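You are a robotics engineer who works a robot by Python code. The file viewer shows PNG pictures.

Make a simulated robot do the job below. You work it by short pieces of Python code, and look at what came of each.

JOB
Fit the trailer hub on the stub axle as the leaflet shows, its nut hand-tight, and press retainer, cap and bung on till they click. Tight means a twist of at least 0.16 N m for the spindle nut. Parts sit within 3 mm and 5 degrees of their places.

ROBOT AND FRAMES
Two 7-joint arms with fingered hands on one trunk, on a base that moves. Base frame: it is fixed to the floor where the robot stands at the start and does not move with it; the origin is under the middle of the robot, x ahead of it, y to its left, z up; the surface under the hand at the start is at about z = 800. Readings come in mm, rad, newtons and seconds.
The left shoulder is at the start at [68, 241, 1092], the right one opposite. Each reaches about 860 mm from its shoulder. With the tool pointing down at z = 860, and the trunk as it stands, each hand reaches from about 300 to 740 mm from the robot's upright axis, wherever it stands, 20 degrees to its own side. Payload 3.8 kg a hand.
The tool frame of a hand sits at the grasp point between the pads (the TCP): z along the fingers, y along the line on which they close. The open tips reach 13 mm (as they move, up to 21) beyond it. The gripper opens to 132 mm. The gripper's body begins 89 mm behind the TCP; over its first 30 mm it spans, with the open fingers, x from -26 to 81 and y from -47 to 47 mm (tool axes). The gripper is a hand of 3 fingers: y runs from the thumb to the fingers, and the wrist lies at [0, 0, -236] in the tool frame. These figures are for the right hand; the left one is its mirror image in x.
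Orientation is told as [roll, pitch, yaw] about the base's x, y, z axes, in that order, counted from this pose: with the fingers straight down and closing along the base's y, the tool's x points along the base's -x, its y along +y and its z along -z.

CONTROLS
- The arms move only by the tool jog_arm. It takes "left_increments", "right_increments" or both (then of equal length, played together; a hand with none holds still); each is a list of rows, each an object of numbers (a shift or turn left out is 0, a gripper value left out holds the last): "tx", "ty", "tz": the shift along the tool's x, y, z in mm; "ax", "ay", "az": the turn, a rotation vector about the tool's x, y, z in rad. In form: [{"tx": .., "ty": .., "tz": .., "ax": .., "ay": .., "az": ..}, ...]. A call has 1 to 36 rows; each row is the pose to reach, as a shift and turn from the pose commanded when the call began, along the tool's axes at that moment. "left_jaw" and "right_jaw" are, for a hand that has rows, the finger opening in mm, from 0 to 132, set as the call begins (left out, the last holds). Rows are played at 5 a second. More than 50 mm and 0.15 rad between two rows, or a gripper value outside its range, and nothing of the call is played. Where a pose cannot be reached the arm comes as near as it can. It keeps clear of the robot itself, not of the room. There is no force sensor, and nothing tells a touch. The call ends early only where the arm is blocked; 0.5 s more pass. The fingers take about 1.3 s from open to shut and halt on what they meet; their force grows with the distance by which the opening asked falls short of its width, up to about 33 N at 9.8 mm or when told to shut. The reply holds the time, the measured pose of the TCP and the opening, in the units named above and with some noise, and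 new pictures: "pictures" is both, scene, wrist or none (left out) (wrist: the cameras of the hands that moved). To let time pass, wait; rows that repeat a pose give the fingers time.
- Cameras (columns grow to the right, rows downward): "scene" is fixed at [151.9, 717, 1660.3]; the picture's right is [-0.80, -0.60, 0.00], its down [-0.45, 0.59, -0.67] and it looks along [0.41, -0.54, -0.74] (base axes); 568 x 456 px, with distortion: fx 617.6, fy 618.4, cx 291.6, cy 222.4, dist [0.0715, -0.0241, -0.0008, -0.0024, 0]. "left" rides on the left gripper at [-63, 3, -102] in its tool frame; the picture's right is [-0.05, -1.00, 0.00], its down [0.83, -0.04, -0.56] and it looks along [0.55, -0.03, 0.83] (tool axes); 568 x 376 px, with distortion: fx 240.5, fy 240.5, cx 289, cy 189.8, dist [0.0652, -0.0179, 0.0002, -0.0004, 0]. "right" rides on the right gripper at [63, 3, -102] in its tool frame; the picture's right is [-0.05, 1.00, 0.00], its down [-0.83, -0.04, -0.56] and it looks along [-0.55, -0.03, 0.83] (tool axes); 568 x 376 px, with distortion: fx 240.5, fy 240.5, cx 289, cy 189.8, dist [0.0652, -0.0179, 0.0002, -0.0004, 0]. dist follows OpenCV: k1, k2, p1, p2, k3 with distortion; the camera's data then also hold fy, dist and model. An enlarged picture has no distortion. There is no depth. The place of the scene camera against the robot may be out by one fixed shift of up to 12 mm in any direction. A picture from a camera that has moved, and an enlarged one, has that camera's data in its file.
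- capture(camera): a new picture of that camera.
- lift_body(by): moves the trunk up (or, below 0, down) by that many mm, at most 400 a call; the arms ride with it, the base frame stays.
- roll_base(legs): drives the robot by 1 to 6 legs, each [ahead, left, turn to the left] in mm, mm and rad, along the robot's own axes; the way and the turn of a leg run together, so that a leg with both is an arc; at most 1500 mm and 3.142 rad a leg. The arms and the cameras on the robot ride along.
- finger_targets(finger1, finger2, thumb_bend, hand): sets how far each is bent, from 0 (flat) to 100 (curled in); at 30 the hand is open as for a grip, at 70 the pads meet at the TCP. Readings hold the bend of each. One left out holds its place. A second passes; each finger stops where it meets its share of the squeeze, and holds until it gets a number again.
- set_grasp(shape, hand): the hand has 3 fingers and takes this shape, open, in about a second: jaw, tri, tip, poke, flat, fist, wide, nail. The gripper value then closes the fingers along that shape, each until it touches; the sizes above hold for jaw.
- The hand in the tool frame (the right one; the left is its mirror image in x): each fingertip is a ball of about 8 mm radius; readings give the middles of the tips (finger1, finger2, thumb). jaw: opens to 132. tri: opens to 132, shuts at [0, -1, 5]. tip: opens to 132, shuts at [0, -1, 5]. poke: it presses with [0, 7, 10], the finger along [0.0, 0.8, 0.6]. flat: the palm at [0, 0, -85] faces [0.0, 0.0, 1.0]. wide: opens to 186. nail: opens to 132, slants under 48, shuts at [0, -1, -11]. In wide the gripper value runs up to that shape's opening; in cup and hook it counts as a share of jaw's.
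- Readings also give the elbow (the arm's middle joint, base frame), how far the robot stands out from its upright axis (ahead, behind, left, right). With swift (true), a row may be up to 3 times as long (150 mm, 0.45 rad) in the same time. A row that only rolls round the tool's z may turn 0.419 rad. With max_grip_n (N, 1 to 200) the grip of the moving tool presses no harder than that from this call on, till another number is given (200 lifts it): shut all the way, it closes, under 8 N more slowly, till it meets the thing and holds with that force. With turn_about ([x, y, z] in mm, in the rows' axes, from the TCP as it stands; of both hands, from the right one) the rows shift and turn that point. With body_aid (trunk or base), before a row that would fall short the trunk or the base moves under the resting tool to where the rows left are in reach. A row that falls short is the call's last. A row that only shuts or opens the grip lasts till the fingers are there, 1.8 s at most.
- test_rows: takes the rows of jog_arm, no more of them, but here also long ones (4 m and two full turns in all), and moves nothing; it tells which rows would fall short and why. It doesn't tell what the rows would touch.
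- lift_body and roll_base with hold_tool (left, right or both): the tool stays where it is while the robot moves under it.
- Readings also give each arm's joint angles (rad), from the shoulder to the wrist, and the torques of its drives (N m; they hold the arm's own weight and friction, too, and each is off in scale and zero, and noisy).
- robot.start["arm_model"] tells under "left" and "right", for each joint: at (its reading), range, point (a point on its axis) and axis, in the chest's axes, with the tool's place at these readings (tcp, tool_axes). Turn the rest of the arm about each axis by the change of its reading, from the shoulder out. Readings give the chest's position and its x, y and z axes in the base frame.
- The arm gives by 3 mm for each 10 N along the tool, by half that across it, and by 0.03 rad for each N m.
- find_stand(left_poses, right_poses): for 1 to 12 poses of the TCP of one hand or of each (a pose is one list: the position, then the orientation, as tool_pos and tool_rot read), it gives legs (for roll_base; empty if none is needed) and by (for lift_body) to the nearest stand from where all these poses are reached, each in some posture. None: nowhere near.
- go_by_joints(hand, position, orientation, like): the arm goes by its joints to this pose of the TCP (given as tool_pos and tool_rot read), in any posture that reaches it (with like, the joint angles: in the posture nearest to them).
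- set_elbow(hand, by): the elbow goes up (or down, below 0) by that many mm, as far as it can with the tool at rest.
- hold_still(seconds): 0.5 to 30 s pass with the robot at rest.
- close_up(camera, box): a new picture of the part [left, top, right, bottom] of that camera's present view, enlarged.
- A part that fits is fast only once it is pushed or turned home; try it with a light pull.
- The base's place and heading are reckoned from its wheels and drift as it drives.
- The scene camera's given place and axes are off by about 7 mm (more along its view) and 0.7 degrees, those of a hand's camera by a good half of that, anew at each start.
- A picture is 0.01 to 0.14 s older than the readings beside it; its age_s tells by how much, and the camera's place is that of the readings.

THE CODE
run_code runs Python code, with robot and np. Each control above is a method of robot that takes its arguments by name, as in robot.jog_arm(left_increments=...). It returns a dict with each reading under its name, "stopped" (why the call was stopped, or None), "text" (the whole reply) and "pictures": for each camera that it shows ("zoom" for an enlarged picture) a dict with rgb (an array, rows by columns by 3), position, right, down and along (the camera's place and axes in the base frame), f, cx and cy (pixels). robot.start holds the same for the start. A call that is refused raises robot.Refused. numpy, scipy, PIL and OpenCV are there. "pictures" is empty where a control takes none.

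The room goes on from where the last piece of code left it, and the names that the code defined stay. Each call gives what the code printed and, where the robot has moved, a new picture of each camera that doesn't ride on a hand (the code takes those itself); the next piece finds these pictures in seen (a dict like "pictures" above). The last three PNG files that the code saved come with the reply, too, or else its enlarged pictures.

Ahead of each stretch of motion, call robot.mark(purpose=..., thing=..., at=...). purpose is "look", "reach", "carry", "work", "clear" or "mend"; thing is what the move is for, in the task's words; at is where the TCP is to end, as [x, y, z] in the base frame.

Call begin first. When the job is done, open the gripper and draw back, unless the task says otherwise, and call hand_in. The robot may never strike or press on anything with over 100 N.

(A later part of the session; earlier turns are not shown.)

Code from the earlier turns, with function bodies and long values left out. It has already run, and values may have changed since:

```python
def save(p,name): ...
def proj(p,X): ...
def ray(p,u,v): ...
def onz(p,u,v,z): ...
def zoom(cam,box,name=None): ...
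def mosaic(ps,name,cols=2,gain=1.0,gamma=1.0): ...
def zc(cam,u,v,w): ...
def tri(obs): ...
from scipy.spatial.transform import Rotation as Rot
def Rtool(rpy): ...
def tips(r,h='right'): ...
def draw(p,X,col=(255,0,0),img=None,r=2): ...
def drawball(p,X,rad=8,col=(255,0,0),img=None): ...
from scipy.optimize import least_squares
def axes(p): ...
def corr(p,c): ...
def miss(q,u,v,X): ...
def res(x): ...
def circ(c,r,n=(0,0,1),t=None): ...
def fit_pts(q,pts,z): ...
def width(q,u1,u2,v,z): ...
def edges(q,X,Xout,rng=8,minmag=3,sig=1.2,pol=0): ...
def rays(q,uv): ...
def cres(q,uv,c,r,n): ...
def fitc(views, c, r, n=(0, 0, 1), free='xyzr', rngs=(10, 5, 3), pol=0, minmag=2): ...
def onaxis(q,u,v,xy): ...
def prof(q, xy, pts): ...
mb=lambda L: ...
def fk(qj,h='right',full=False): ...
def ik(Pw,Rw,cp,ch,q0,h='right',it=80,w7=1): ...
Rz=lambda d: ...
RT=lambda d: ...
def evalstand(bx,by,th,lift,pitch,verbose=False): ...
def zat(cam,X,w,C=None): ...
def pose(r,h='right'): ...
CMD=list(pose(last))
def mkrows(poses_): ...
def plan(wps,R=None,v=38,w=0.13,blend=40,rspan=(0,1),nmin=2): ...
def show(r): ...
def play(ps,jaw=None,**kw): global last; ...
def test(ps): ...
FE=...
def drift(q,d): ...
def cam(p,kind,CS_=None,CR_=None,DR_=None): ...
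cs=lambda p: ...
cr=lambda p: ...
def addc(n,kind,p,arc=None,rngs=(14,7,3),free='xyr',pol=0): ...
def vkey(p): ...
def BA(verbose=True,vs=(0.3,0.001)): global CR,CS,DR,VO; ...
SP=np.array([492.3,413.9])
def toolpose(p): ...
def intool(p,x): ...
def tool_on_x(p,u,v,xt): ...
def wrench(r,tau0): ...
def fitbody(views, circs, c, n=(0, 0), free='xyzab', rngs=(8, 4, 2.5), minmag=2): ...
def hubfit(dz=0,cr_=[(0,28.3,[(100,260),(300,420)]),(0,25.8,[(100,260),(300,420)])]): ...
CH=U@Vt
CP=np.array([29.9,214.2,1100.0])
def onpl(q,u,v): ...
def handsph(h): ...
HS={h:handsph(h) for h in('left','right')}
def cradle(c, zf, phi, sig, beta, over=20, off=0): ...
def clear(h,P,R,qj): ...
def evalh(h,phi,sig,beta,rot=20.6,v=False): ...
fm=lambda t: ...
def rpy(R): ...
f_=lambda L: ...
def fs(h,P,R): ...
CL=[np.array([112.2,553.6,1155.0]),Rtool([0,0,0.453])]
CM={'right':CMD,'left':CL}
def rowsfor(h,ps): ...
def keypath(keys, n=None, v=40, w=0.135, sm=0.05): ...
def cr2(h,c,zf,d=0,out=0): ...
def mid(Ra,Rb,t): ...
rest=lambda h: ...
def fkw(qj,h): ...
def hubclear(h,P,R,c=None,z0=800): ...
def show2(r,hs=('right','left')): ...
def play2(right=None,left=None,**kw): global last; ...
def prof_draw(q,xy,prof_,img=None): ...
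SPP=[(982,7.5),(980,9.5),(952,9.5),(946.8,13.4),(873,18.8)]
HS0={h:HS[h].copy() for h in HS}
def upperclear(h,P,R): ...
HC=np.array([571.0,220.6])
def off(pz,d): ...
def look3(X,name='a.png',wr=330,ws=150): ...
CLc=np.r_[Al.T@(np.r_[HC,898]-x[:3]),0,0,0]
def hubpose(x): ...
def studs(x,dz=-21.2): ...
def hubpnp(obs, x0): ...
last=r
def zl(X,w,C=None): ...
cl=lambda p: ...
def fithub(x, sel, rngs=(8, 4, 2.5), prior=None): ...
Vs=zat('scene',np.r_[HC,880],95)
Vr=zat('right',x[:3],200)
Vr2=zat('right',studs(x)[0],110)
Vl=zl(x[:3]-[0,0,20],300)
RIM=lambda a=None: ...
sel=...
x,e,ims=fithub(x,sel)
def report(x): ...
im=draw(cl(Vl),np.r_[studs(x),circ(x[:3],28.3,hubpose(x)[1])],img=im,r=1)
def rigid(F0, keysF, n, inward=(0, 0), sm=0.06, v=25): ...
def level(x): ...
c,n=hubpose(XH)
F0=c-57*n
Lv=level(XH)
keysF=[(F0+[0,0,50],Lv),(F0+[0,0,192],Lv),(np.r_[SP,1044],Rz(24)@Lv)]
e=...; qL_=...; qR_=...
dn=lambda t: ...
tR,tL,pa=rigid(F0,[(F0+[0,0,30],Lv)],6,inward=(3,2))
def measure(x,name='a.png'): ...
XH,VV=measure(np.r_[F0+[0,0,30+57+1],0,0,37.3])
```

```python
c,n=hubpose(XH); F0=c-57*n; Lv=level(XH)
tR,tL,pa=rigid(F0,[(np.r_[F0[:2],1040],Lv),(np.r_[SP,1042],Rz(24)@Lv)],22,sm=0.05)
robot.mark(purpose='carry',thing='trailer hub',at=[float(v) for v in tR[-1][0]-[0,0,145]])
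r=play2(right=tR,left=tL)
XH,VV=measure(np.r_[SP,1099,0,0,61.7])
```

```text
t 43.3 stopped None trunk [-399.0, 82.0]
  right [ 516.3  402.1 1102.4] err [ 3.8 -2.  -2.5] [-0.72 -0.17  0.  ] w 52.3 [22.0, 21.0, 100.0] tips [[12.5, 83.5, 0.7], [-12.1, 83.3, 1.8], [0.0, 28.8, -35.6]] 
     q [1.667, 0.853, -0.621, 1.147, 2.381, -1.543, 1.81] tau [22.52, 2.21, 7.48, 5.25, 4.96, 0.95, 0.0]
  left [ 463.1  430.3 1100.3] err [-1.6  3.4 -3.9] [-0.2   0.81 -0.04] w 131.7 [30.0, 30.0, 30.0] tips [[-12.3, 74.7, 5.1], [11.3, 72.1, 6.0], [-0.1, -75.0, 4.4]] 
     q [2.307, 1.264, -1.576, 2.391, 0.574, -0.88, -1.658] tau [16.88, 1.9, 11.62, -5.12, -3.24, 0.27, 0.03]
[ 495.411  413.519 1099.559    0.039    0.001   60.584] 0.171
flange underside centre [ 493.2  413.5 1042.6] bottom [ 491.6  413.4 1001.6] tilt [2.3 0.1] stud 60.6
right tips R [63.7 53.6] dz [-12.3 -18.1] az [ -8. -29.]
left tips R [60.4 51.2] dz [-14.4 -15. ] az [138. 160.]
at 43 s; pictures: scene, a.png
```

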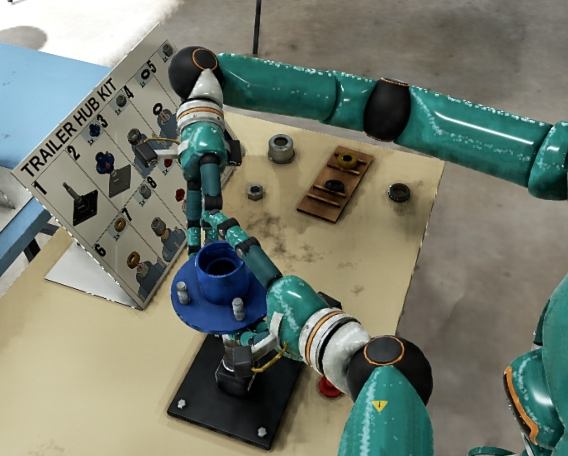

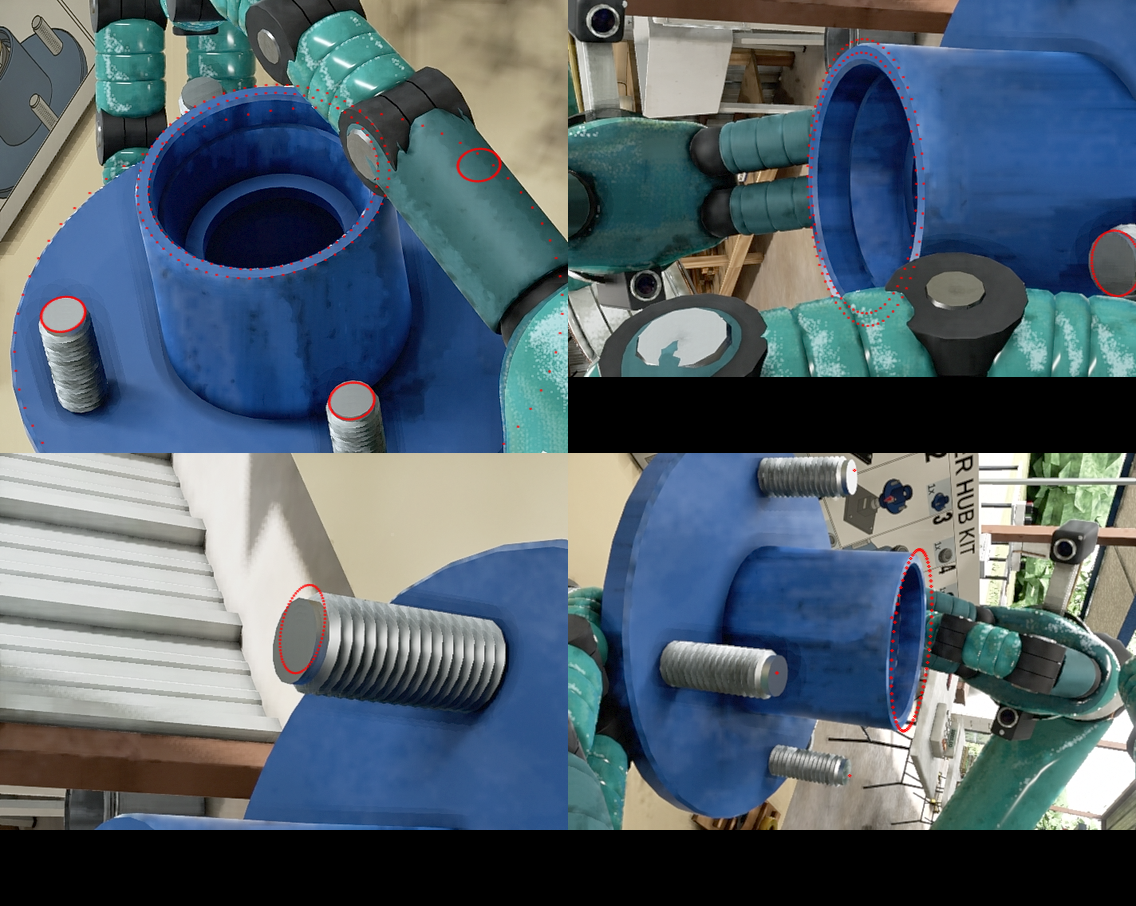

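```python
Vs,Vr,Vr2,Vl=VV
Vs=zat('scene',XH[:3]-[0,0,25],125); Vr3=zat('right',XH[:3]-[0,0,30],380); Vl=zl(XH[:3]-[0,0,25],360)
xs,e,i1=fithub(XH,[(cs(Vs),RIM([(-20,170)])+[('s',0),('s',1),('c',-49.5,64.6,[(0,150)]),('c',-49.5,29.6,[(70,190)])])],rngs=(5,3,2)); print('scene',xs,e); report(xs)
x1=XH+[0,-1.5,0.5,0,0,0]
xr,e,i2=fithub(x1,[(cr(Vr),RIM([(-16,194)])+[('s',3)]),(cr(Vr2),[('s',0)]),(cr(Vr3),[('c',-49.5,64.6,[(0,90)]),('c',-49.5,29.6,[(0,60)])])],rngs=(12,6,3)); print('right',xr,e); report(xr)
xl,e,i3=fithub(XH+[0,-2,-1,0,0,0],[(cl(Vl),RIM()+[('s',0),('s',1),('s',2),('c',-49.5,64.6,[(70,230)]),('c',-49.5,29.6,[(90,190)])])],rngs=(7,4,2.5)); print('left',xl,e); report(xl)
mosaic(i1+i2+i3+[prof_draw(cs(z),SP,SPP) for z in [zat('scene',np.r_[SP,920],80)]],'a.png',3)
```

```text
scene [ 495.612  413.569 1099.316    0.049   -0.016   60.83 ] 0.106
flange underside centre [ 492.8  414.5 1042.4] bottom [ 490.8  415.2 1001.4] tilt [ 2.8 -0.9] stud 60.8
right tips R [64.4 54.7] dz [-11.3 -16.9] az [ -9. -30.]
left tips R [59.1 50.4] dz [-15.3 -15.5] az [138. 161.]
right [ 495.747  412.126 1100.288    0.018    0.011   62.339] 0.14
flange underside centre [ 494.7  411.5 1043.3] bottom [ 493.9  411.1 1002.3] tilt [1.1 0.6] stud 62.3
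right tips R [61.7 50.9] dz [-14.4 -20. ] az [ -6. -28.]
left tips R [63.1 53.7] dz [-13.8 -14.5] az [137. 159.]
left [ 494.965  411.895 1097.851    0.048   -0.011   58.76 ] 0.231
flange underside centre [ 492.2  412.5 1040.9] bottom [ 490.2  412.9 1000. ] tilt [ 2.8 -0.6] stud 58.8
right tips R [64.6 54.1] dz [ -9.9 -15.6] az [ -7. -28.]
left tips R [60.2 50.6] dz [-13.6 -13.9] az [137. 159.]
at 43 s; pictures: a.png
```

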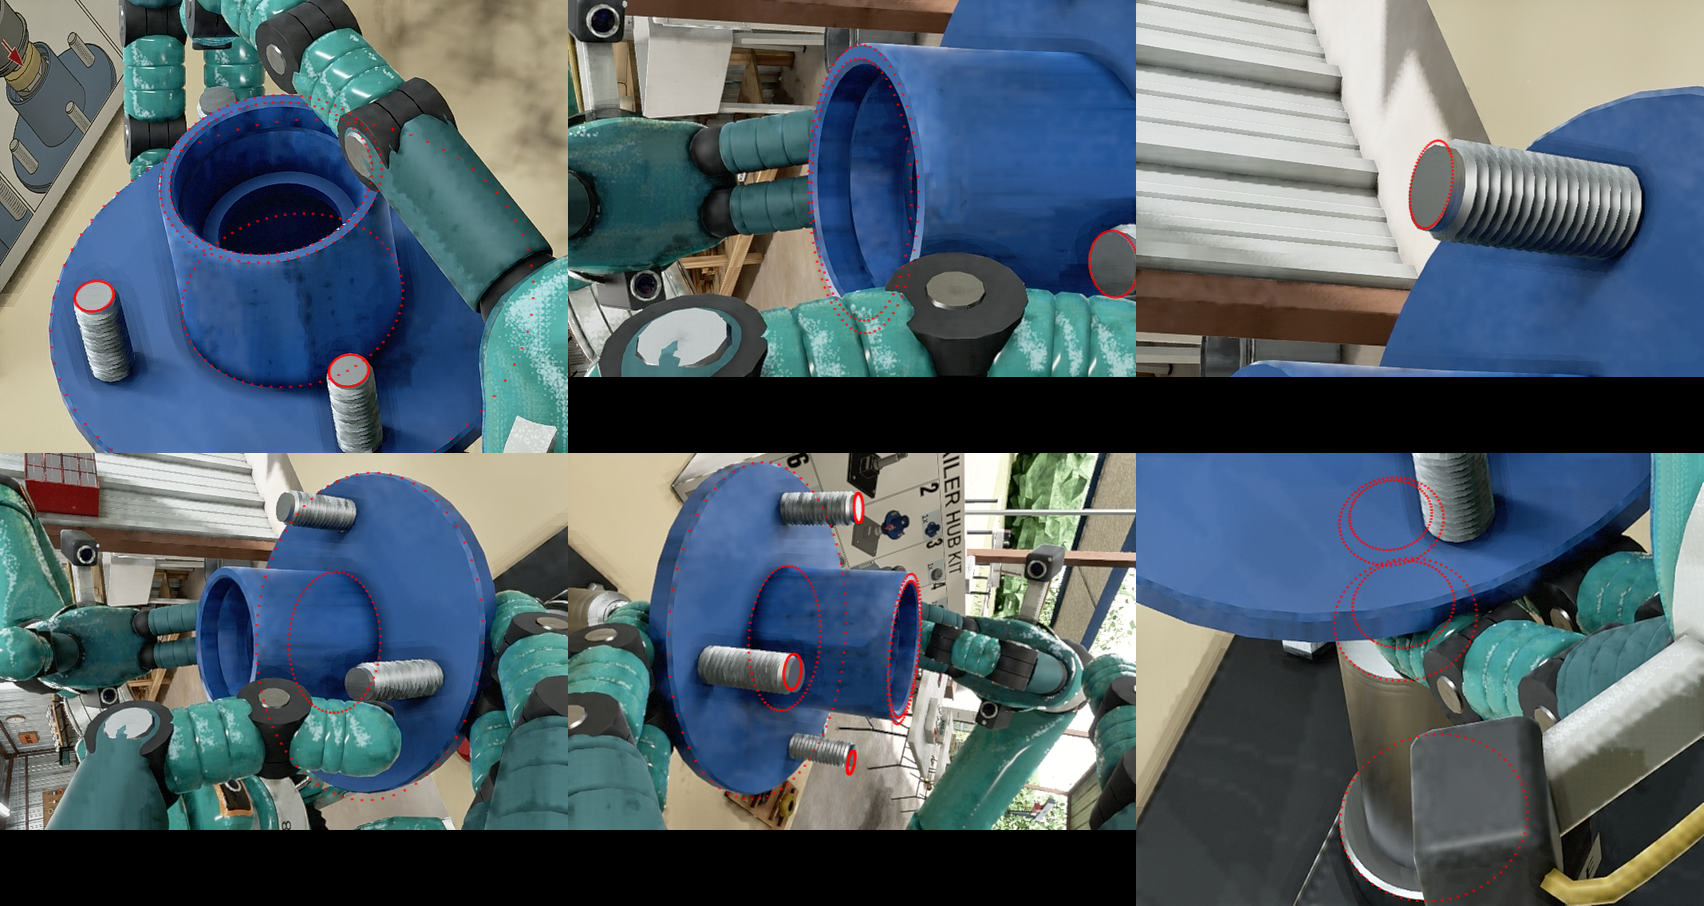

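```python
XH=np.array([495.5,412.9,1099.5,0.040,-0.005,61.0]); c,n=hubpose(XH); F0=c-57*n; Lv=Rz(1)@level(XH)
tR,tL,pa=rigid(F0,[(np.r_[SP,1030],Lv),(np.r_[SP,1002],Lv)],9,v=5,sm=0.04)
print([p[0].round(1) for p in pa])
r=play2(right=tR,left=tL)
def measure2(x,name='a.png'):
    Vs=zat('scene',x[:3]-[0,0,25],125); Vr=zat('right',x[:3],200); Vr2=zat('right',studs(x)[0],130); Vl=zl(x[:3]-[0,0,25],360)
    sel=[(cs(Vs),RIM([(-20,170)])+[('s',0),('s',1),('c',-49.5,64.6,[(0,150)]),('c',-49.5,29.6,[(70,190)])]),(cr(Vr),RIM([(-16,194)])+[('s',3)])]
    x,e,ims=fithub(x,sel,rngs=(16,10,5,2.5)); print(x,e); report(x)
    mosaic(ims+[Vl,zat('right',x[:3]-[0,0,30],400)],name,2); return x
XH=measure2(np.r_[SP,1059,0,0,62])
```

```text
[array([ 493.1,  413.3, 1040.3]), array([ 492.7,  413.6, 1035.8]), array([ 492.4,  413.9, 1030.2]), array([ 492.3,  413.9, 1024.6]), array([ 492.3,  413.9, 1018.9]), array([ 492.3,  413.9, 1013.3]), array([ 492.3,  413.9, 1007.6]), array([ 492.3,  413.9, 1003.9]), array([ 492.3,  413.9, 1002. ])]
t 45.4 stopped None trunk [-399.0, 82.0]
  right [ 511.6  404.  1063.2] err [ 2.3 -1.4 -1.9] [-0.47 -0.14 -0.08] w 52.1 [22.0, 21.0, 100.0] tips [[12.5, 82.7, 0.7], [-12.1, 83.3, 1.8], [0.0, 28.8, -35.6]] 
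     q [1.606, 0.843, -0.63, 1.183, 2.339, -1.522, 1.745] tau [22.26, 2.07, 7.85, 4.99, 4.86, 0.73, -0.02]
  left [ 458.5  429.4 1055.5] err [-2.6  2.1 -6.9] [0.15 1.21 0.08] w 132.0 [30.0, 29.0, 30.0] tips [[-12.3, 74.7, 5.1], [11.8, 75.2, 5.6], [-0.1, -75.0, 4.4]] 
     q [2.154, 1.223, -1.585, 2.445, 0.332, -0.977, -1.56] tau [17.83, 4.37, 11.79, -3.49, -3.39, -0.02, -0.11]
[ 490.291  414.229 1057.053   -0.023   -0.016   62.051] 0.14
flange underside centre [ 491.6  415.1 1000.1] bottom [492.6 415.8 959.1] tilt [-1.3 -0.9] stud 62.1
right tips R [62.3 52.6] dz [-10.4 -16.2] az [ -7. -29.]
left tips R [60.  53.2] dz [-14.9 -17.9] az [140. 164.]
at 45 s; pictures: scene, a.png
```

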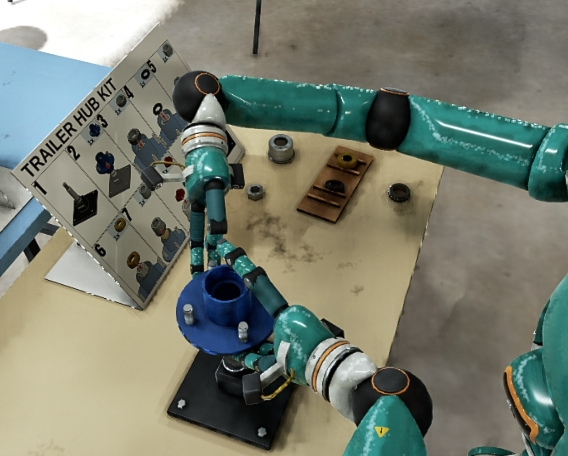

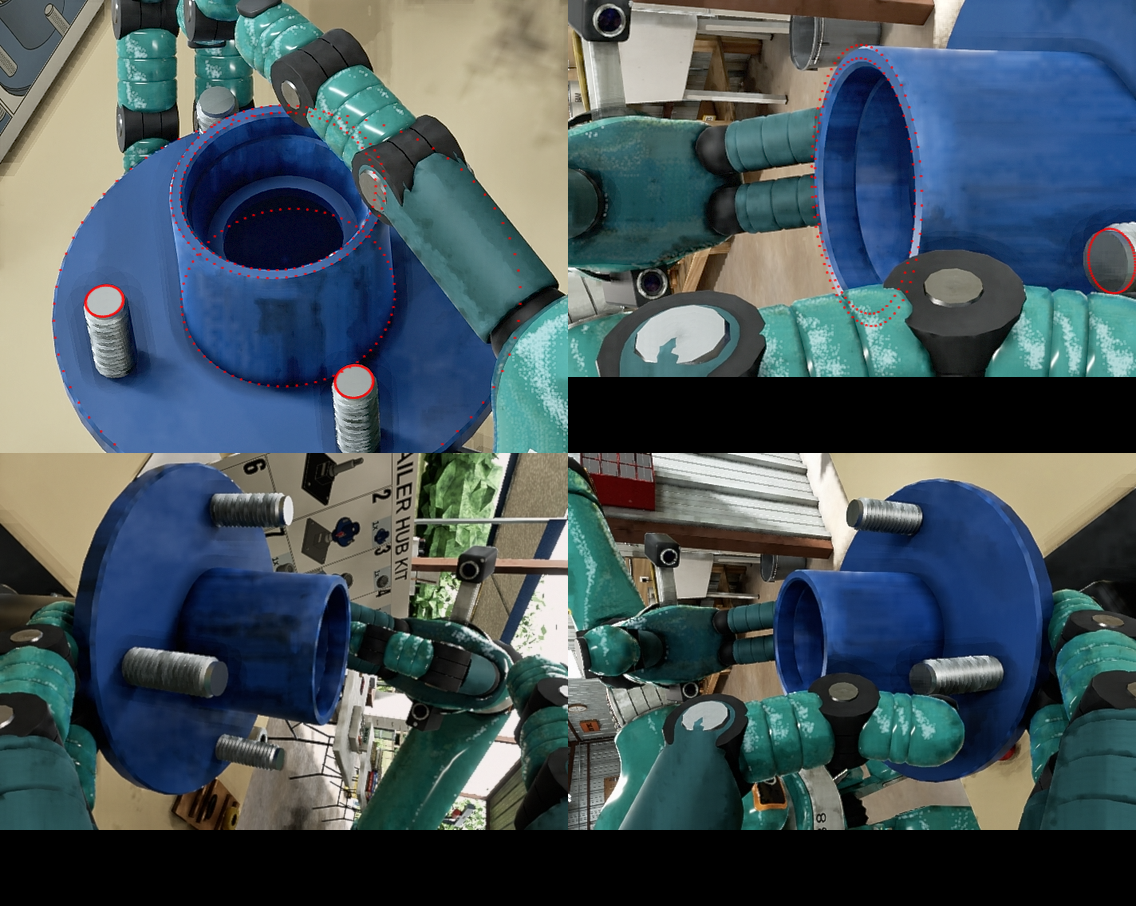

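```python
XH2=np.array([490.8,413.8,1057.3,-0.018,-0.012,62.1]); c,n=hubpose(XH2); F0=c-57*n; Lv=level(XH2)
tR,tL,pa=rigid(F0,[(np.r_[SP,990],Lv),(np.r_[SP,958],Lv)],10,v=5,sm=0.04)
print(robot.test_rows(right_increments=rowsfor('right',tR+[off(tR[-1],[0,0,-40]),off(tR[-1],[0,0,-78])]),left_increments=rowsfor('left',tL+[off(tL[-1],[0,0,-40]),off(tL[-1],[0,0,-78])]))['text'][:200])
r=play2(right=tR,left=tL)
XH=measure2(np.r_[SP,1015,0,0,62])
```

```text
every row is in reach
left fingertips at the last pose, as now bent (base frame): [[450.0, 450.0, 872.0], [445.0, 427.0, 868.0], [487.0, 415.0, 1012.0]]
right fingertips at the last pose, as now bent 
t 47.9 stopped None trunk [-399.0, 82.0]
  right [ 513.6  403.9 1020.5] err [ 2.7 -1.7 -2.1] [-0.31 -0.37 -0.18] w 52.1 [22.0, 21.0, 100.0] tips [[12.5, 82.7, 0.7], [-11.8, 83.9, 0.9], [0.0, 28.8, -35.6]] 
     q [1.536, 0.82, -0.637, 1.182, 2.314, -1.508, 1.689] tau [22.4, 2.2, 7.5, 5.1, 4.92, 0.38, -0.06]
  left [ 461.   428.2 1016.1] err [-1.7  0.7 -4.3] [ 0.24  0.65 -0.01] w 131.9 [30.0, 29.0, 30.0] tips [[-12.3, 74.7, 5.1], [11.8, 75.2, 5.6], [-0.1, -75.0, 4.4]] 
     q [2.039, 1.18, -1.604, 2.44, 0.192, -1.005, -1.524] tau [17.3, 4.73, 11.92, -2.5, -3.35, 0.04, -0.06]
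[ 491.444  412.823 1015.763   -0.001   -0.027   62.486] 0.162
flange underside centre [491.5 414.3 958.8] bottom [491.5 415.4 917.8] tilt [-0.  -1.5] stud 62.5
right tips R [63.6 55. ] dz [-11.  -16.7] az [ -7. -28.]
left tips R [57.3 50.5] dz [-14.6 -17.1] az [140. 164.]
at 48 s; pictures: scene, a.png
```

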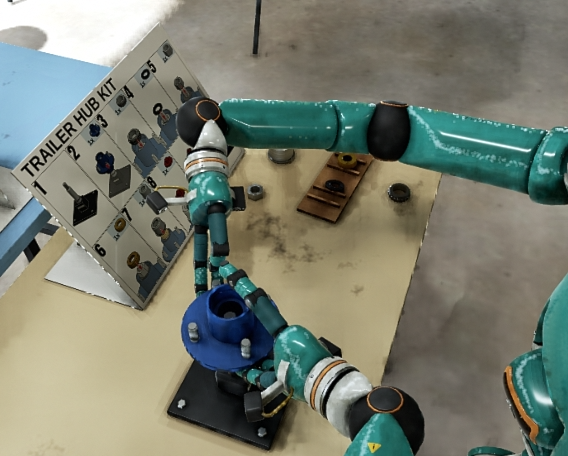

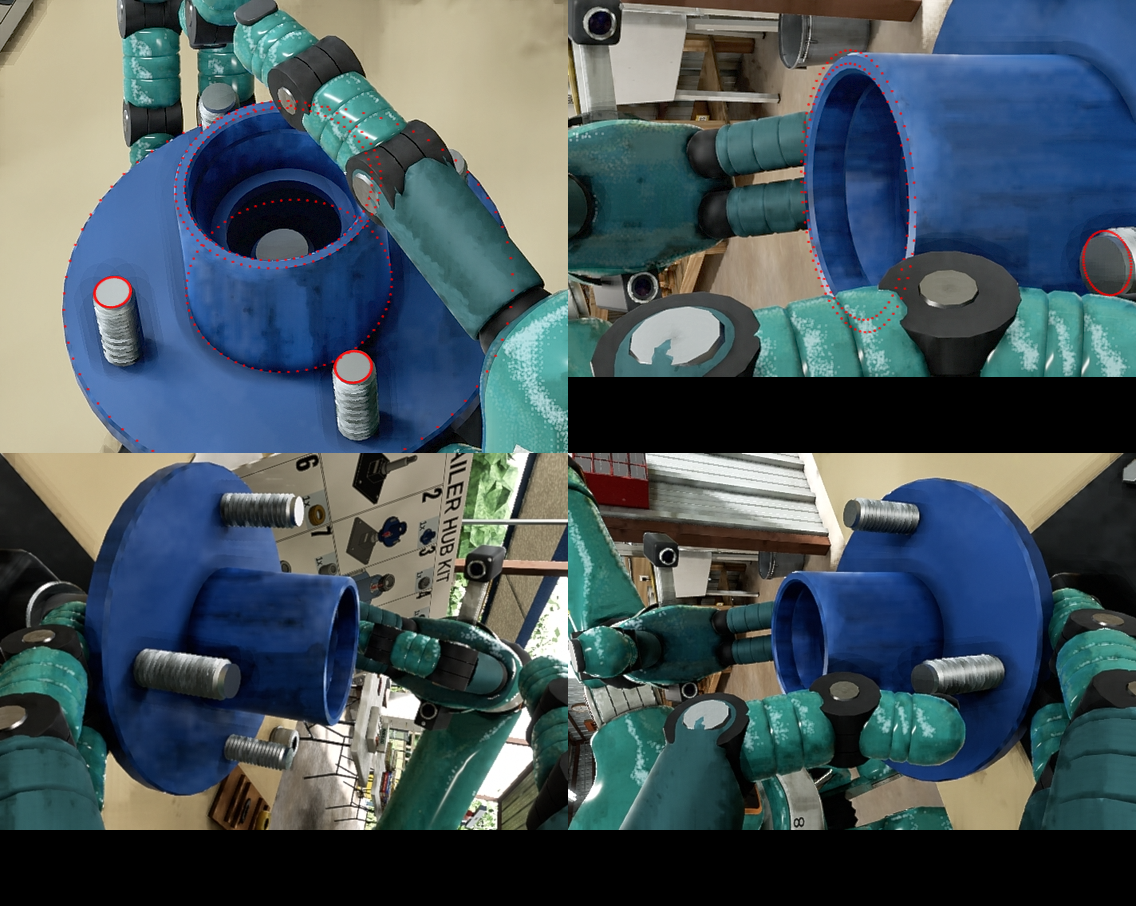

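```python
def outdir(h):
    P,R=CM[h]; e=P+R@[0,74,5]-np.r_[SP,0]; e[2]=0; return e/np.linalg.norm(e)
K={h:[tuple(CM[h]),off(CM[h],[0,0,-58]),off(CM[h],np.array([0,0,-69.])+7*outdir(h))] for h in CM}
tR=keypath(K['right'],13,sm=0.03); tL=keypath(K['left'],13,sm=0.03)
r=play2(right=tR,left=tL)
XH=measure2(np.r_[SP,957,0,0,62])
```

```text
t 51.0 stopped None trunk [-399.0, 82.0]
  right [516.5 403.7 951.8] err [-1.2 -0.2 -1.8] [0.04 0.06 0.06] w 48.0 [30.0, 30.0, 100.0] tips [[12.0, 73.5, 4.4], [-11.9, 73.2, 5.9], [0.0, 28.8, -35.6]] 
     q [1.44, 0.766, -0.663, 1.112, 2.279, -1.503, 1.546] tau [16.71, 5.71, 5.57, 3.45, 1.07, 0.19, -0.16]
  left [457.  430.7 951.8] err [ 0.5 -0.1  0.4] [ 0.2  -0.09 -0.03] w 131.5 [31.0, 32.0, 30.0] tips [[-12.0, 72.1, 6.2], [12.6, 70.1, 7.1], [-0.1, -75.0, 4.4]] 
     q [1.827, 1.119, -1.646, 2.4, -0.075, -1.033, -1.477] tau [12.17, 6.11, 6.28, 0.62, -0.85, -0.14, -0.08]
[492.432 413.859 960.717   0.006  -0.01   62.09 ] 0.136
flange underside centre [492.1 414.4 903.7] bottom [491.9 414.8 862.7] tilt [ 0.3 -0.6] stud 62.1
right tips R [58.6 47.7] dz [-17.7 -22.8] az [ -4. -27.]
left tips R [59.8 51.6] dz [-21.6 -22.4] az [140. 164.]
at 51 s; pictures: scene, a.png
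```

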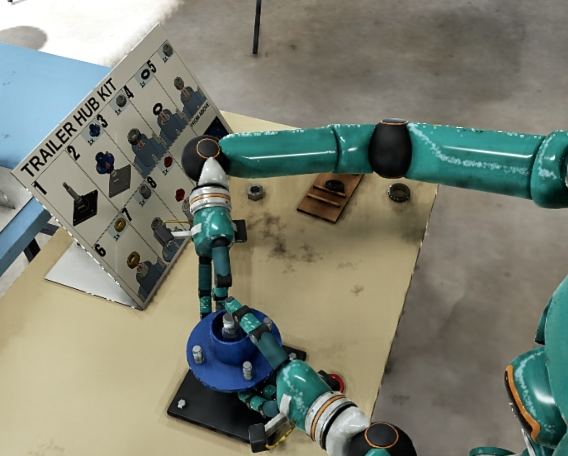

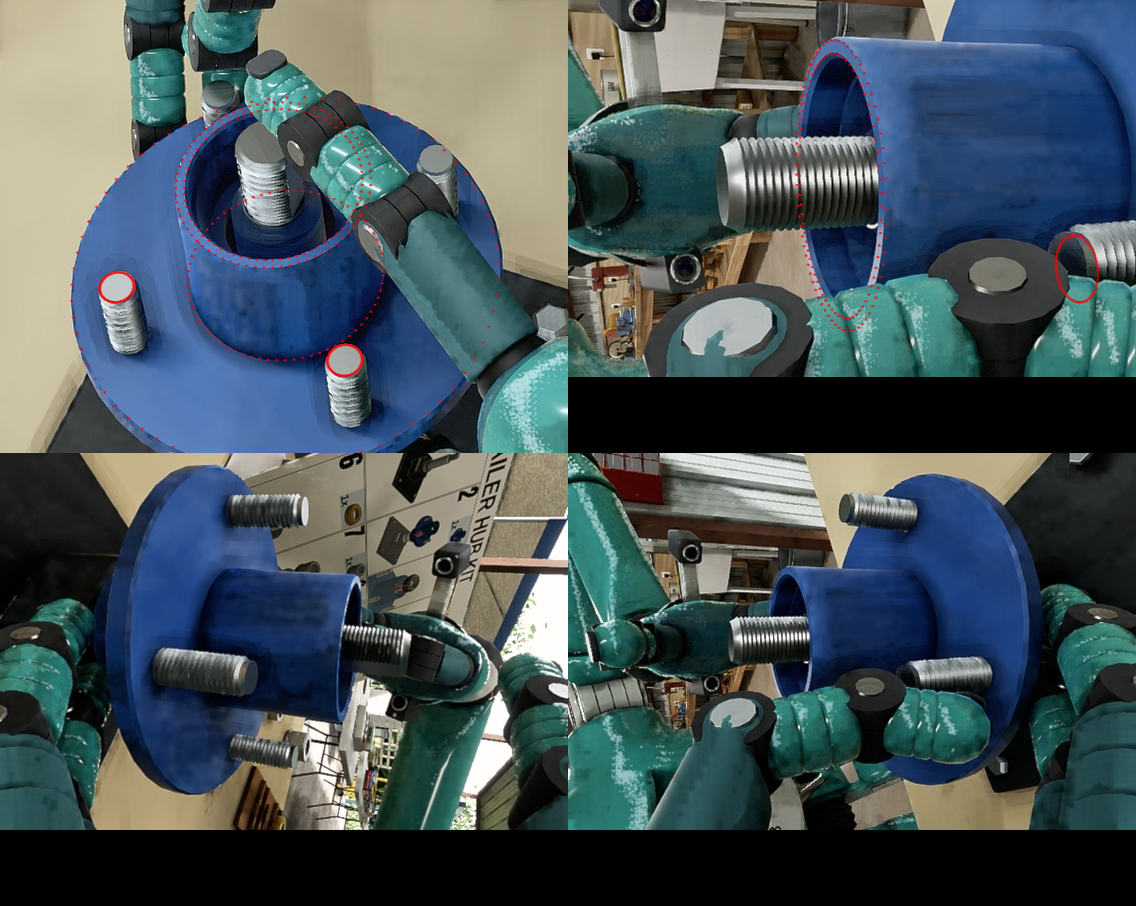

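```python
def hubclear(h,P,R,c=SP,z0=862.7):
    S=HS[h]; W=P+S[:,:3]@R.T; rr=np.linalg.norm(W[:,:2]-c,axis=1); z=W[:,2]-z0
    def cyl(rr,z,R_,a,b): return np.hypot(np.maximum(rr-R_,0),np.maximum(np.maximum(a-z,z-b),0))
    d=np.minimum(np.minimum(cyl(rr,z,30,0,98),cyl(rr,z,65.4,41,48.5)),cyl(rr,z,9.5,0,122))
    for a in 62.1+90*np.arange(4):
        d=np.minimum(d,cyl(np.linalg.norm(W[:,:2]-c-50.6*np.array([np.cos(np.radians(a)),np.sin(np.radians(a))]),axis=1),z,6,36,77))
    return (d-S[:,3]).min()
ea=lambda a,r_=1:np.array([np.cos(np.radians(a)),np.sin(np.radians(a)),0])*r_
print('left back azimuth',np.degrees(np.arctan2(*(-CL[1][:2,2])[::-1])))
KL=[tuple(CL),(CL[0]+ea(148,45),Rz(-14)@CL[1]),(np.r_[SP,950]+ea(125,175),Rz(-50)@CL[1])]
R_b=RT(0)
KR=[tuple(CMD),off(CMD,ea(-20,40)),(CMD[0]+ea(-40,85)+[0,0,30],mid(CMD[1],R_b,0.1)),(np.array([585,290,1010.]),mid(CMD[1],R_b,0.4))]
tL=keypath(KL,12,sm=0.04); tR=keypath(KR,12,sm=0.03)
qL_=np.array(last['left_joint angles']); qR_=np.array(last['right_joint angles'])
for a,b in zip(tL,tR):
    qL_,e,m=ik(*a,CP,CH,qL_,'left',it=15); qR_,e2,m2=ik(*b,CP,CH,qR_,'right',it=15)
    print(a[0].round(),round(hubclear('left',*a),1),m.min().round(2),'|',b[0].round(),round(hubclear('right',*b),1),np.round(clear('right',*b,qR_)[0]),m2.min().round(2))
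print(robot.test_rows(right_increments=rowsfor('right',tR+[(np.array([540,80,980.]),mid(CMD[1],R_b,0.75)),(np.array([498,-72,885.]),R_b),(np.array([498,-72,815.]),R_b)]),left_increments=rowsfor('left',tL+[tL[-1]]*3))['text'][:200])
P,R=tL[-1]; cp_=P+R@[-63,3,-102]; print('left cam',cp_,np.degrees(np.arctan2(*(cp_[:2]-SP)[::-1])),np.linalg.norm(cp_[:2]-SP),R.T@(np.r_[SP,980]-cp_))
```

```text
left back azimuth 169.87912205569717
[451. 434. 951.] 7.7 0.1 | [529. 400. 954.] 3.3 31.0 0.44
[441. 441. 951.] 16.3 0.09 | [551. 391. 955.] 18.9 52.0 0.35
[427. 449. 951.] 25.9 0.09 | [566. 374. 966.] 34.8 79.0 0.23
[418. 460. 951.] 36.7 0.12 | [579. 356. 979.] 55.9 88.0 0.1
[414. 473. 951.] 46.3 0.18 | [583. 343. 986.] 68.3 89.0 0.01
[410. 487. 951.] 57.0 0.26 | [583. 334. 990.] 74.0 92.0 0.0
[406. 501. 951.] 68.6 0.36 | [584. 326. 994.] 79.2 97.0 0.0
[403. 515. 951.] 80.9 0.46 | [584. 317. 998.] 84.4 103.0 0.0
[399. 529. 950.] 93.6 0.56 | [ 584.  308. 1002.] 89.1 111.0 0.0
[396. 543. 950.] 105.4 0.67 | [ 585.  299. 1006.] 92.4 120.0 0.0
[393. 553. 950.] 112.5 0.75 | [ 585.  293. 1009.] 94.7 127.0 0.0
[392. 557. 950.] 116.2 0.78 | [ 585.  290. 1010.] 95.9 131.0 0.0
right hand would fall short: row 7, 8, 9, 10, 11, 12 (row 7: joint 5, 6 at its end (1 is at the shoulder); short by 4.0 mm and 0.052 rad; another posture of the arm reaches the last pose; with body_ai
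left cam [398.508 672.174 983.637] 109.95847794654279 274.77723160116346 [ 38.916 -80.895 259.725]
at 51 s; pictures: scene
```

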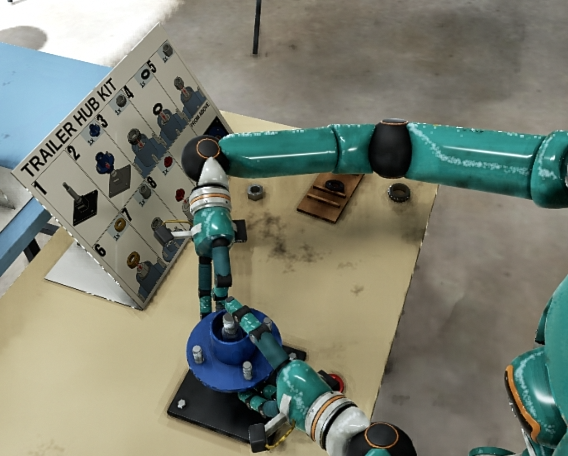

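```python
R1_=Rz(-30)@CMD[1]
KR=[tuple(CMD),(CMD[0]+ea(-25,42),Rz(-4)@CMD[1]),(CMD[0]+ea(-50,100)+[0,0,8],Rz(-18)@CMD[1]),(np.array([590,230,965.]),mid(R1_,R_b,0.15))]
tR=keypath(KR,12,sm=0.03)
K2=[tR[-1],(np.array([560,80,950.]),mid(R1_,R_b,0.6)),(np.array([500,-66,900.]),R_b),(np.array([498.3,-73,872.]),R_b)]
tR2=keypath(K2,sm=0.05,w=0.14)
qR_=np.array(last['right_joint angles'])
for b in tR+tR2[::2]:
    qR_,e2,m2=ik(*b,CP,CH,qR_,'right',it=15); print(b[0].round(),round(hubclear('right',*b),1),np.round(clear('right',*b,qR_)[:2]),m2.min().round(2))
print(len(tR2),robot.test_rows(right_increments=rowsfor('right',tR+tR2))['text'][:200])
```

```text
[525. 400. 954.] 1.9 [28. 72.] 0.47
[540. 393. 954.] 12.3 [42. 72.] 0.44
[557. 383. 954.] 25.2 [59. 72.] 0.43
[565. 366. 956.] 37.4 [73. 74.] 0.48
[572. 349. 959.] 51.8 [89. 77.] 0.52
[580. 332. 961.] 67.6 [106.  79.] 0.56
[583. 313. 962.] 85.0 [123.  81.] 0.54
[585. 292. 963.] 103.3 [126.  82.] 0.49
[587. 271. 964.] 121.9 [128.  84.] 0.45
[588. 251. 964.] 140.0 [130.  86.] 0.42
[589. 237. 965.] 151.7 [131.  88.] 0.4
[590. 230. 965.] 157.5 [132.  88.] 0.39
[589. 223. 964.] 161.3 [133.  89.] 0.36
[582. 192. 961.] 176.5 [138.  92.] 0.22
[576. 158. 958.] 191.4 [129.  96.] 0.14
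[569. 123. 954.] 205.3 [126. 102.] 0.11
[561.  89. 950.] 219.8 [129. 108.] 0.13
[549.  52. 940.] 236.5 [137. 107.] 0.2
[533.  15. 928.] 258.8 [154. 102.] 0.32
[518. -23. 915.] 288.3 [138.  95.] 0.52
[503. -59. 895.] 323.0 [125.  79.] 0.38
[498. -73. 872.] 339.5 [114.  57.] 0.33
19 every row is in reach
right fingertips at the last pose, as now bent (base frame): [[486.0, 0.0, 868.0], [510.0, -1.0, 867.0], [499.0, -46.0, 909.0]]
at 51 s; pictures: scene
```

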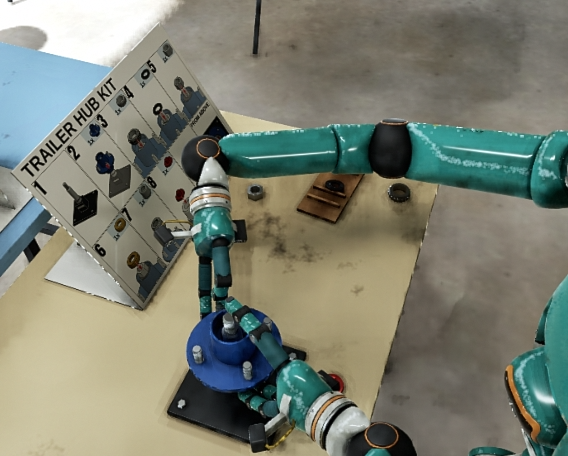

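```python
robot.mark(purpose='clear',thing='trailer hub',at=[float(v) for v in tR[-1][0]])
r=play2(right=tR,left=tL)
robot.mark(purpose='reach',thing='bearing',at=[498.3,-73,816])
r=play2(right=tR2,right_jaw=64.)
HS['right']=HS0['right'].copy()
Zb1=zat('right',FE['bear']['c'],130); Zs1=zat('scene',np.r_[SP,955],60); Zl1=zl(np.r_[SP,965],95)
I=[addc('bear','r',Zb1),addc('wash','r',zat('right',FE['wash']['c'],80)),prof_draw(cs(Zs1),SP,[(960.7,28.3),(982,7.5)]),prof_draw(cl(Zl1),SP,[(960.7,28.3),(982,7.5)])]
mosaic(I,'a.png',2)
```

```text
t 53.9 stopped None trunk [-399.0, 82.0]
  right [588.3 230.9 965.2] err [-1.7  0.9  0.2] [-0.1   0.23  0.29] w 48.0 [30.0, 31.0, 100.0] tips [[12.0, 73.5, 4.4], [-11.9, 73.2, 5.9], [0.0, 28.8, -35.6]] 
     q [1.154, 1.175, -0.435, 1.312, 2.34, -1.499, 1.358] tau [12.26, 8.49, 5.14, 2.58, 1.05, 0.09, -0.09]
  left [389.5 557.5 950.5] err [-2.4  0.2  0.5] [ 0.15 -0.03  0.19] w 132.3 [30.0, 30.0, 30.0] tips [[-11.8, 73.2, 4.4], [11.8, 74.5, 5.4], [-0.1, -75.0, 4.4]] 
     q [1.117, 1.389, -0.784, 1.733, -0.426, 0.895, -1.578] tau [11.33, 14.23, 7.42, 0.55, 0.69, -0.15, -0.03]
t 58.1 stopped None trunk [-399.0, 82.0]
  right [498.6 -73.7 873.6] err [ 0.3 -0.7  1.6] [-0.06  0.11  0.06] w 64.4 [51.0, 51.0, 50.0] tips [[11.7, 40.4, 5.6], [-11.5, 40.1, 4.9], [-0.2, -39.8, 3.8]] 
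     q [0.972, 2.211, -0.942, 2.164, 1.918, -1.028, -0.798] tau [1.73, 9.02, 4.51, -0.59, -0.06, -0.13, -0.03]
bear r [0.47 0.16 0.  ] 13.69 0.009 120
wash r [0.34 0.04 0.  ] 18.88 0.011 118
at 58 s; pictures: scene, a.png
```

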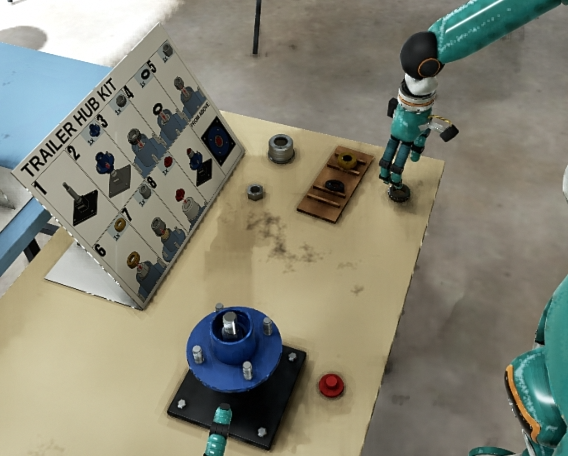

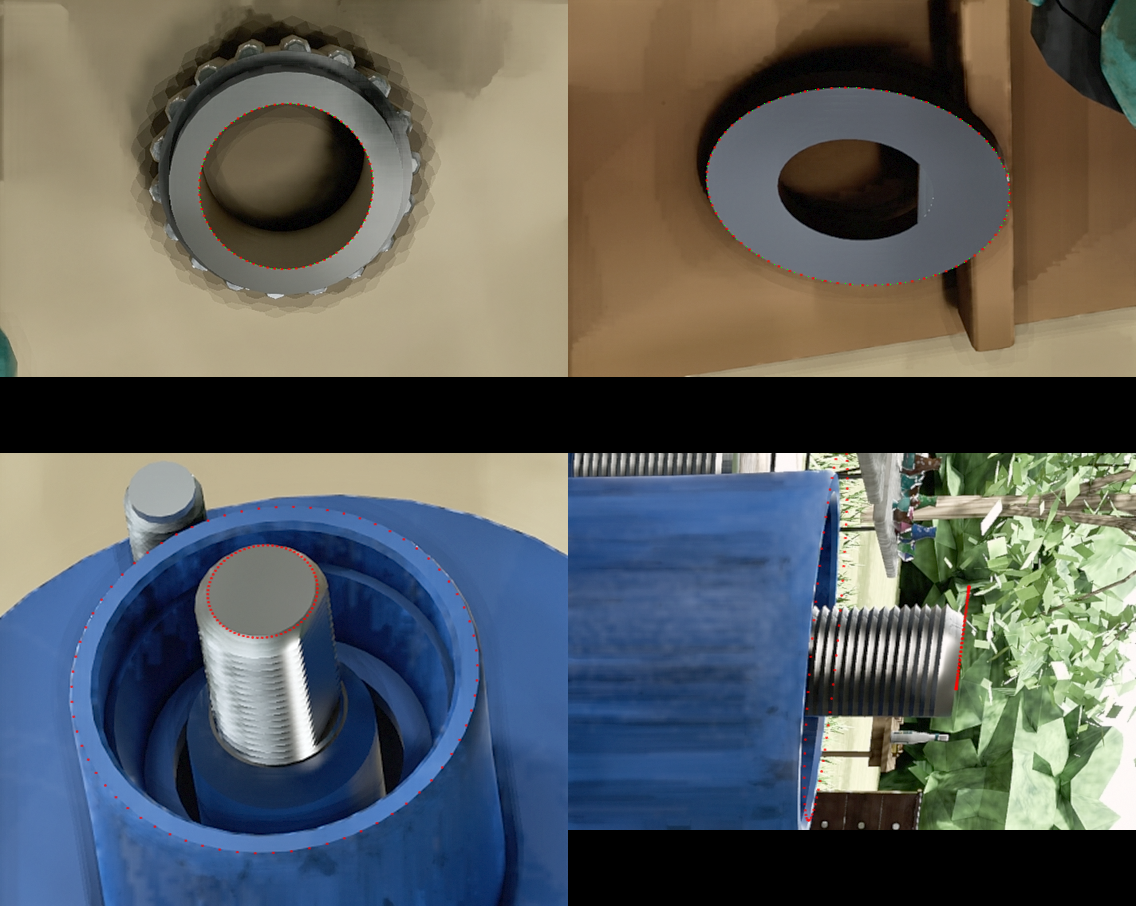

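```python
r=play(plan([[498.6,-73.3,816.5]],v=20))
r=play([tuple(CMD)],jaw=0,max_grip_n=14)
Z=zat('right',FE['bear']['c'],200)
x,e,ims,_=fitc([(cr(Z),None)],FE['bear']['c'],13.7,(0,0,1),'xyzab',rngs=(16,8,4,2.5)); print(x,e,intool(Z,x),toolpose(Z)[0])
mosaic([ims[0],zat('scene',FE['bear']['c'],60)],'a.png',2)
```

```text
t 59.6 stopped None pos [497.6 -74.4 818.3] rpy [-0.1  0.2 -0.1] err [-1.  -1.1  1.8] [-0.06  0.17 -0.06] w 64.4 
  tips [[11.7, 40.4, 5.6], [-11.5, 40.1, 4.9], [-0.2, -39.8, 3.8]] q [0.892, 2.103, -0.988, 2.154, 1.772, -0.93, -0.716] tau [2.18, 9.13, 4.53, 0.06, -0.19, -0.05, -0.01] trunk [-399.0, 82.0]
t 61.4 stopped None pos [497.5 -74.4 818.5] rpy [-0.2  0.2 -0.1] err [-1.1 -1.1  2. ] [-0.17  0.17 -0.06] w 37.3 
  tips [[12.2, 27.7, 5.4], [-11.4, 28.7, 5.2], [0.2, -26.9, 3.7]] q [0.892, 2.105, -0.986, 2.155, 1.77, -0.932, -0.714] tau [2.5, 9.84, 4.68, 0.1, 0.0, 0.04, 0.0] trunk [-399.0, 82.0]
[498.519 -73.582 814.702  13.7     0.006  -0.001] 0.01 (array([-1.8 ,  1.01,  1.92]), array([ 0.06, -0.17])) [496.732 -74.589 816.635]
at 61 s; pictures: scene, a.png
```

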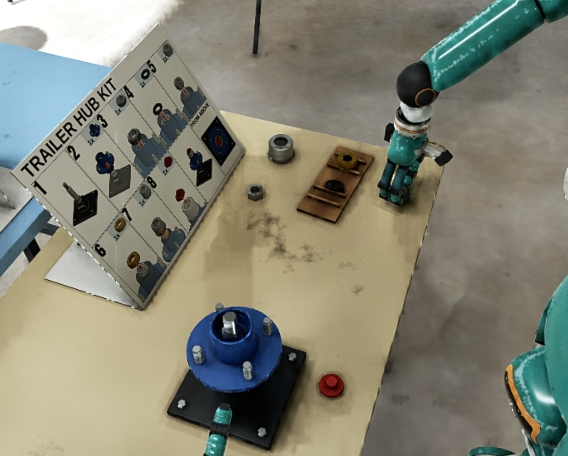

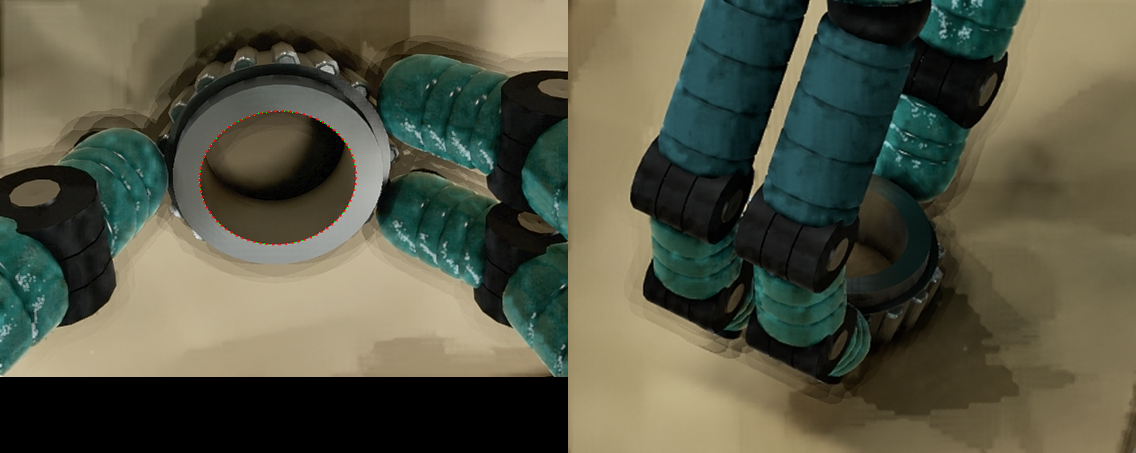

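```python
robot.mark(purpose='carry',thing='bearing',at=[492.3,412.8,974])
ps=plan([[498.6,-73.3,900],[495,270,1025],[492.3,412.8,1025]],v=45,blend=70); print(len(ps))
r=play(ps)
Z=zat('right',CMD[0]+[0,0,-20],260); P,R=toolpose(Z)
xb,e,ims,_=fitc([(cr(Z),None)],P+R@[-1.8,1,1.9],13.7,(0,0,1),'xyzab',rngs=(16,8,4,2.5)); print(xb,e,intool(Z,xb),P)
Zs1=zat('scene',np.r_[SP,985],75); Zl1=zl(np.r_[SP,990],110)
mosaic([ims[0],prof_draw(cr(Z),SP,[(960.7,28.3),(982,7.5)]),prof_draw(cs(Zs1),SP,[(960.7,28.3),(982,7.5)]),prof_draw(cl(Zl1),SP,[(960.7,28.3),(982,7.5)])],'a.png',2)
```

```text
15
t 64.8 stopped None pos [ 491.8  413.  1026.6] rpy [-0.3  0.1 -0.1] err [-0.5  0.2  1.6] [-0.29  0.06 -0.06] w 27.7 
  tips [[12.8, 20.4, 3.9], [-12.6, 21.3, 4.2], [0.2, -20.4, 2.6]] q [2.178, 0.696, -1.22, 1.319, 1.785, -1.785, 0.021] tau [17.05, 4.52, 5.64, 0.6, -0.12, 0.04, -0.04] trunk [-399.0, 82.0]
[ 487.641  412.7   1036.776   13.7      0.297    0.121] 0.179 (array([  3.49,  -0.54, -10.56]), array([-15.9 ,   6.36])) [ 491.082  413.181 1026.2  ]
at 65 s; pictures: scene, a.png
```

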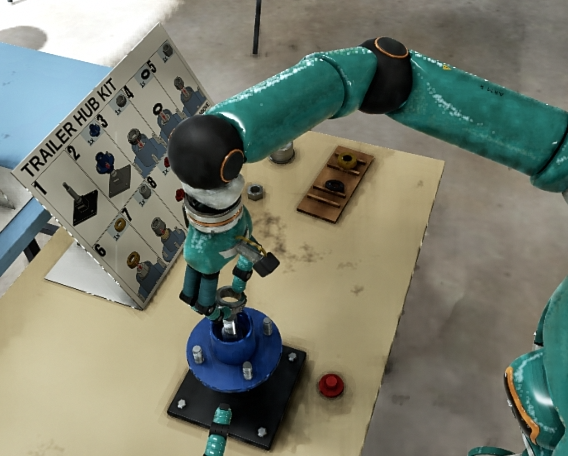

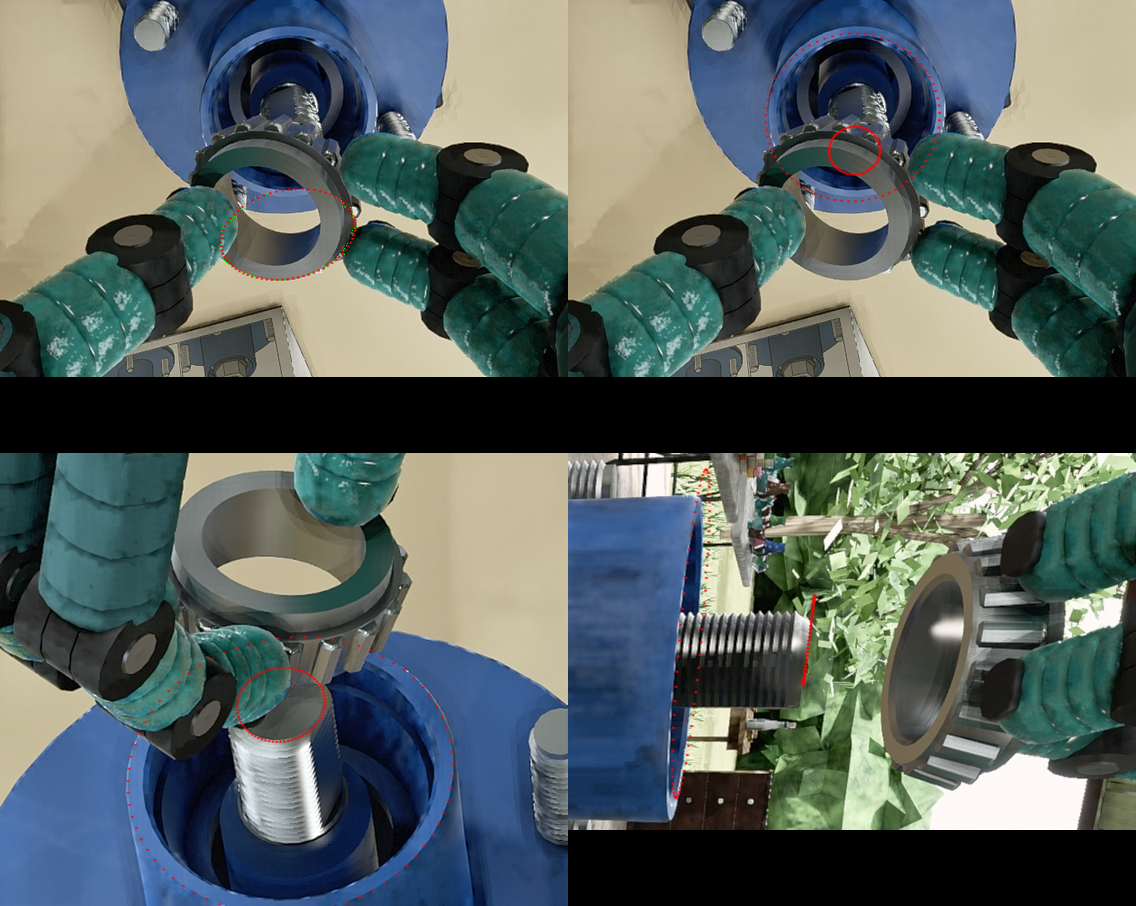

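```python
Z=zat('right',CMD[0]+[0,0,-8],170); Zs1=zat('scene',np.r_[SP,1008],60); Zl1=zl(np.r_[SP,1000],110)
def ellipse_init(q,pts,r_,c0,n0):
    uv=np.array(pts,float)
    s=least_squares(lambda x:cres(q,uv,x[:3],r_,(x[3],x[4],1)),np.r_[c0,n0],x_scale=[1,1,1,.05,.05]); return s.x,s.fun
mosaic([Z,Zs1,Zl1,zat('right',np.r_[SP,950],150)],'a.png',2,gamma=0.7)
```

```text
at 65 s; pictures: a.png
```

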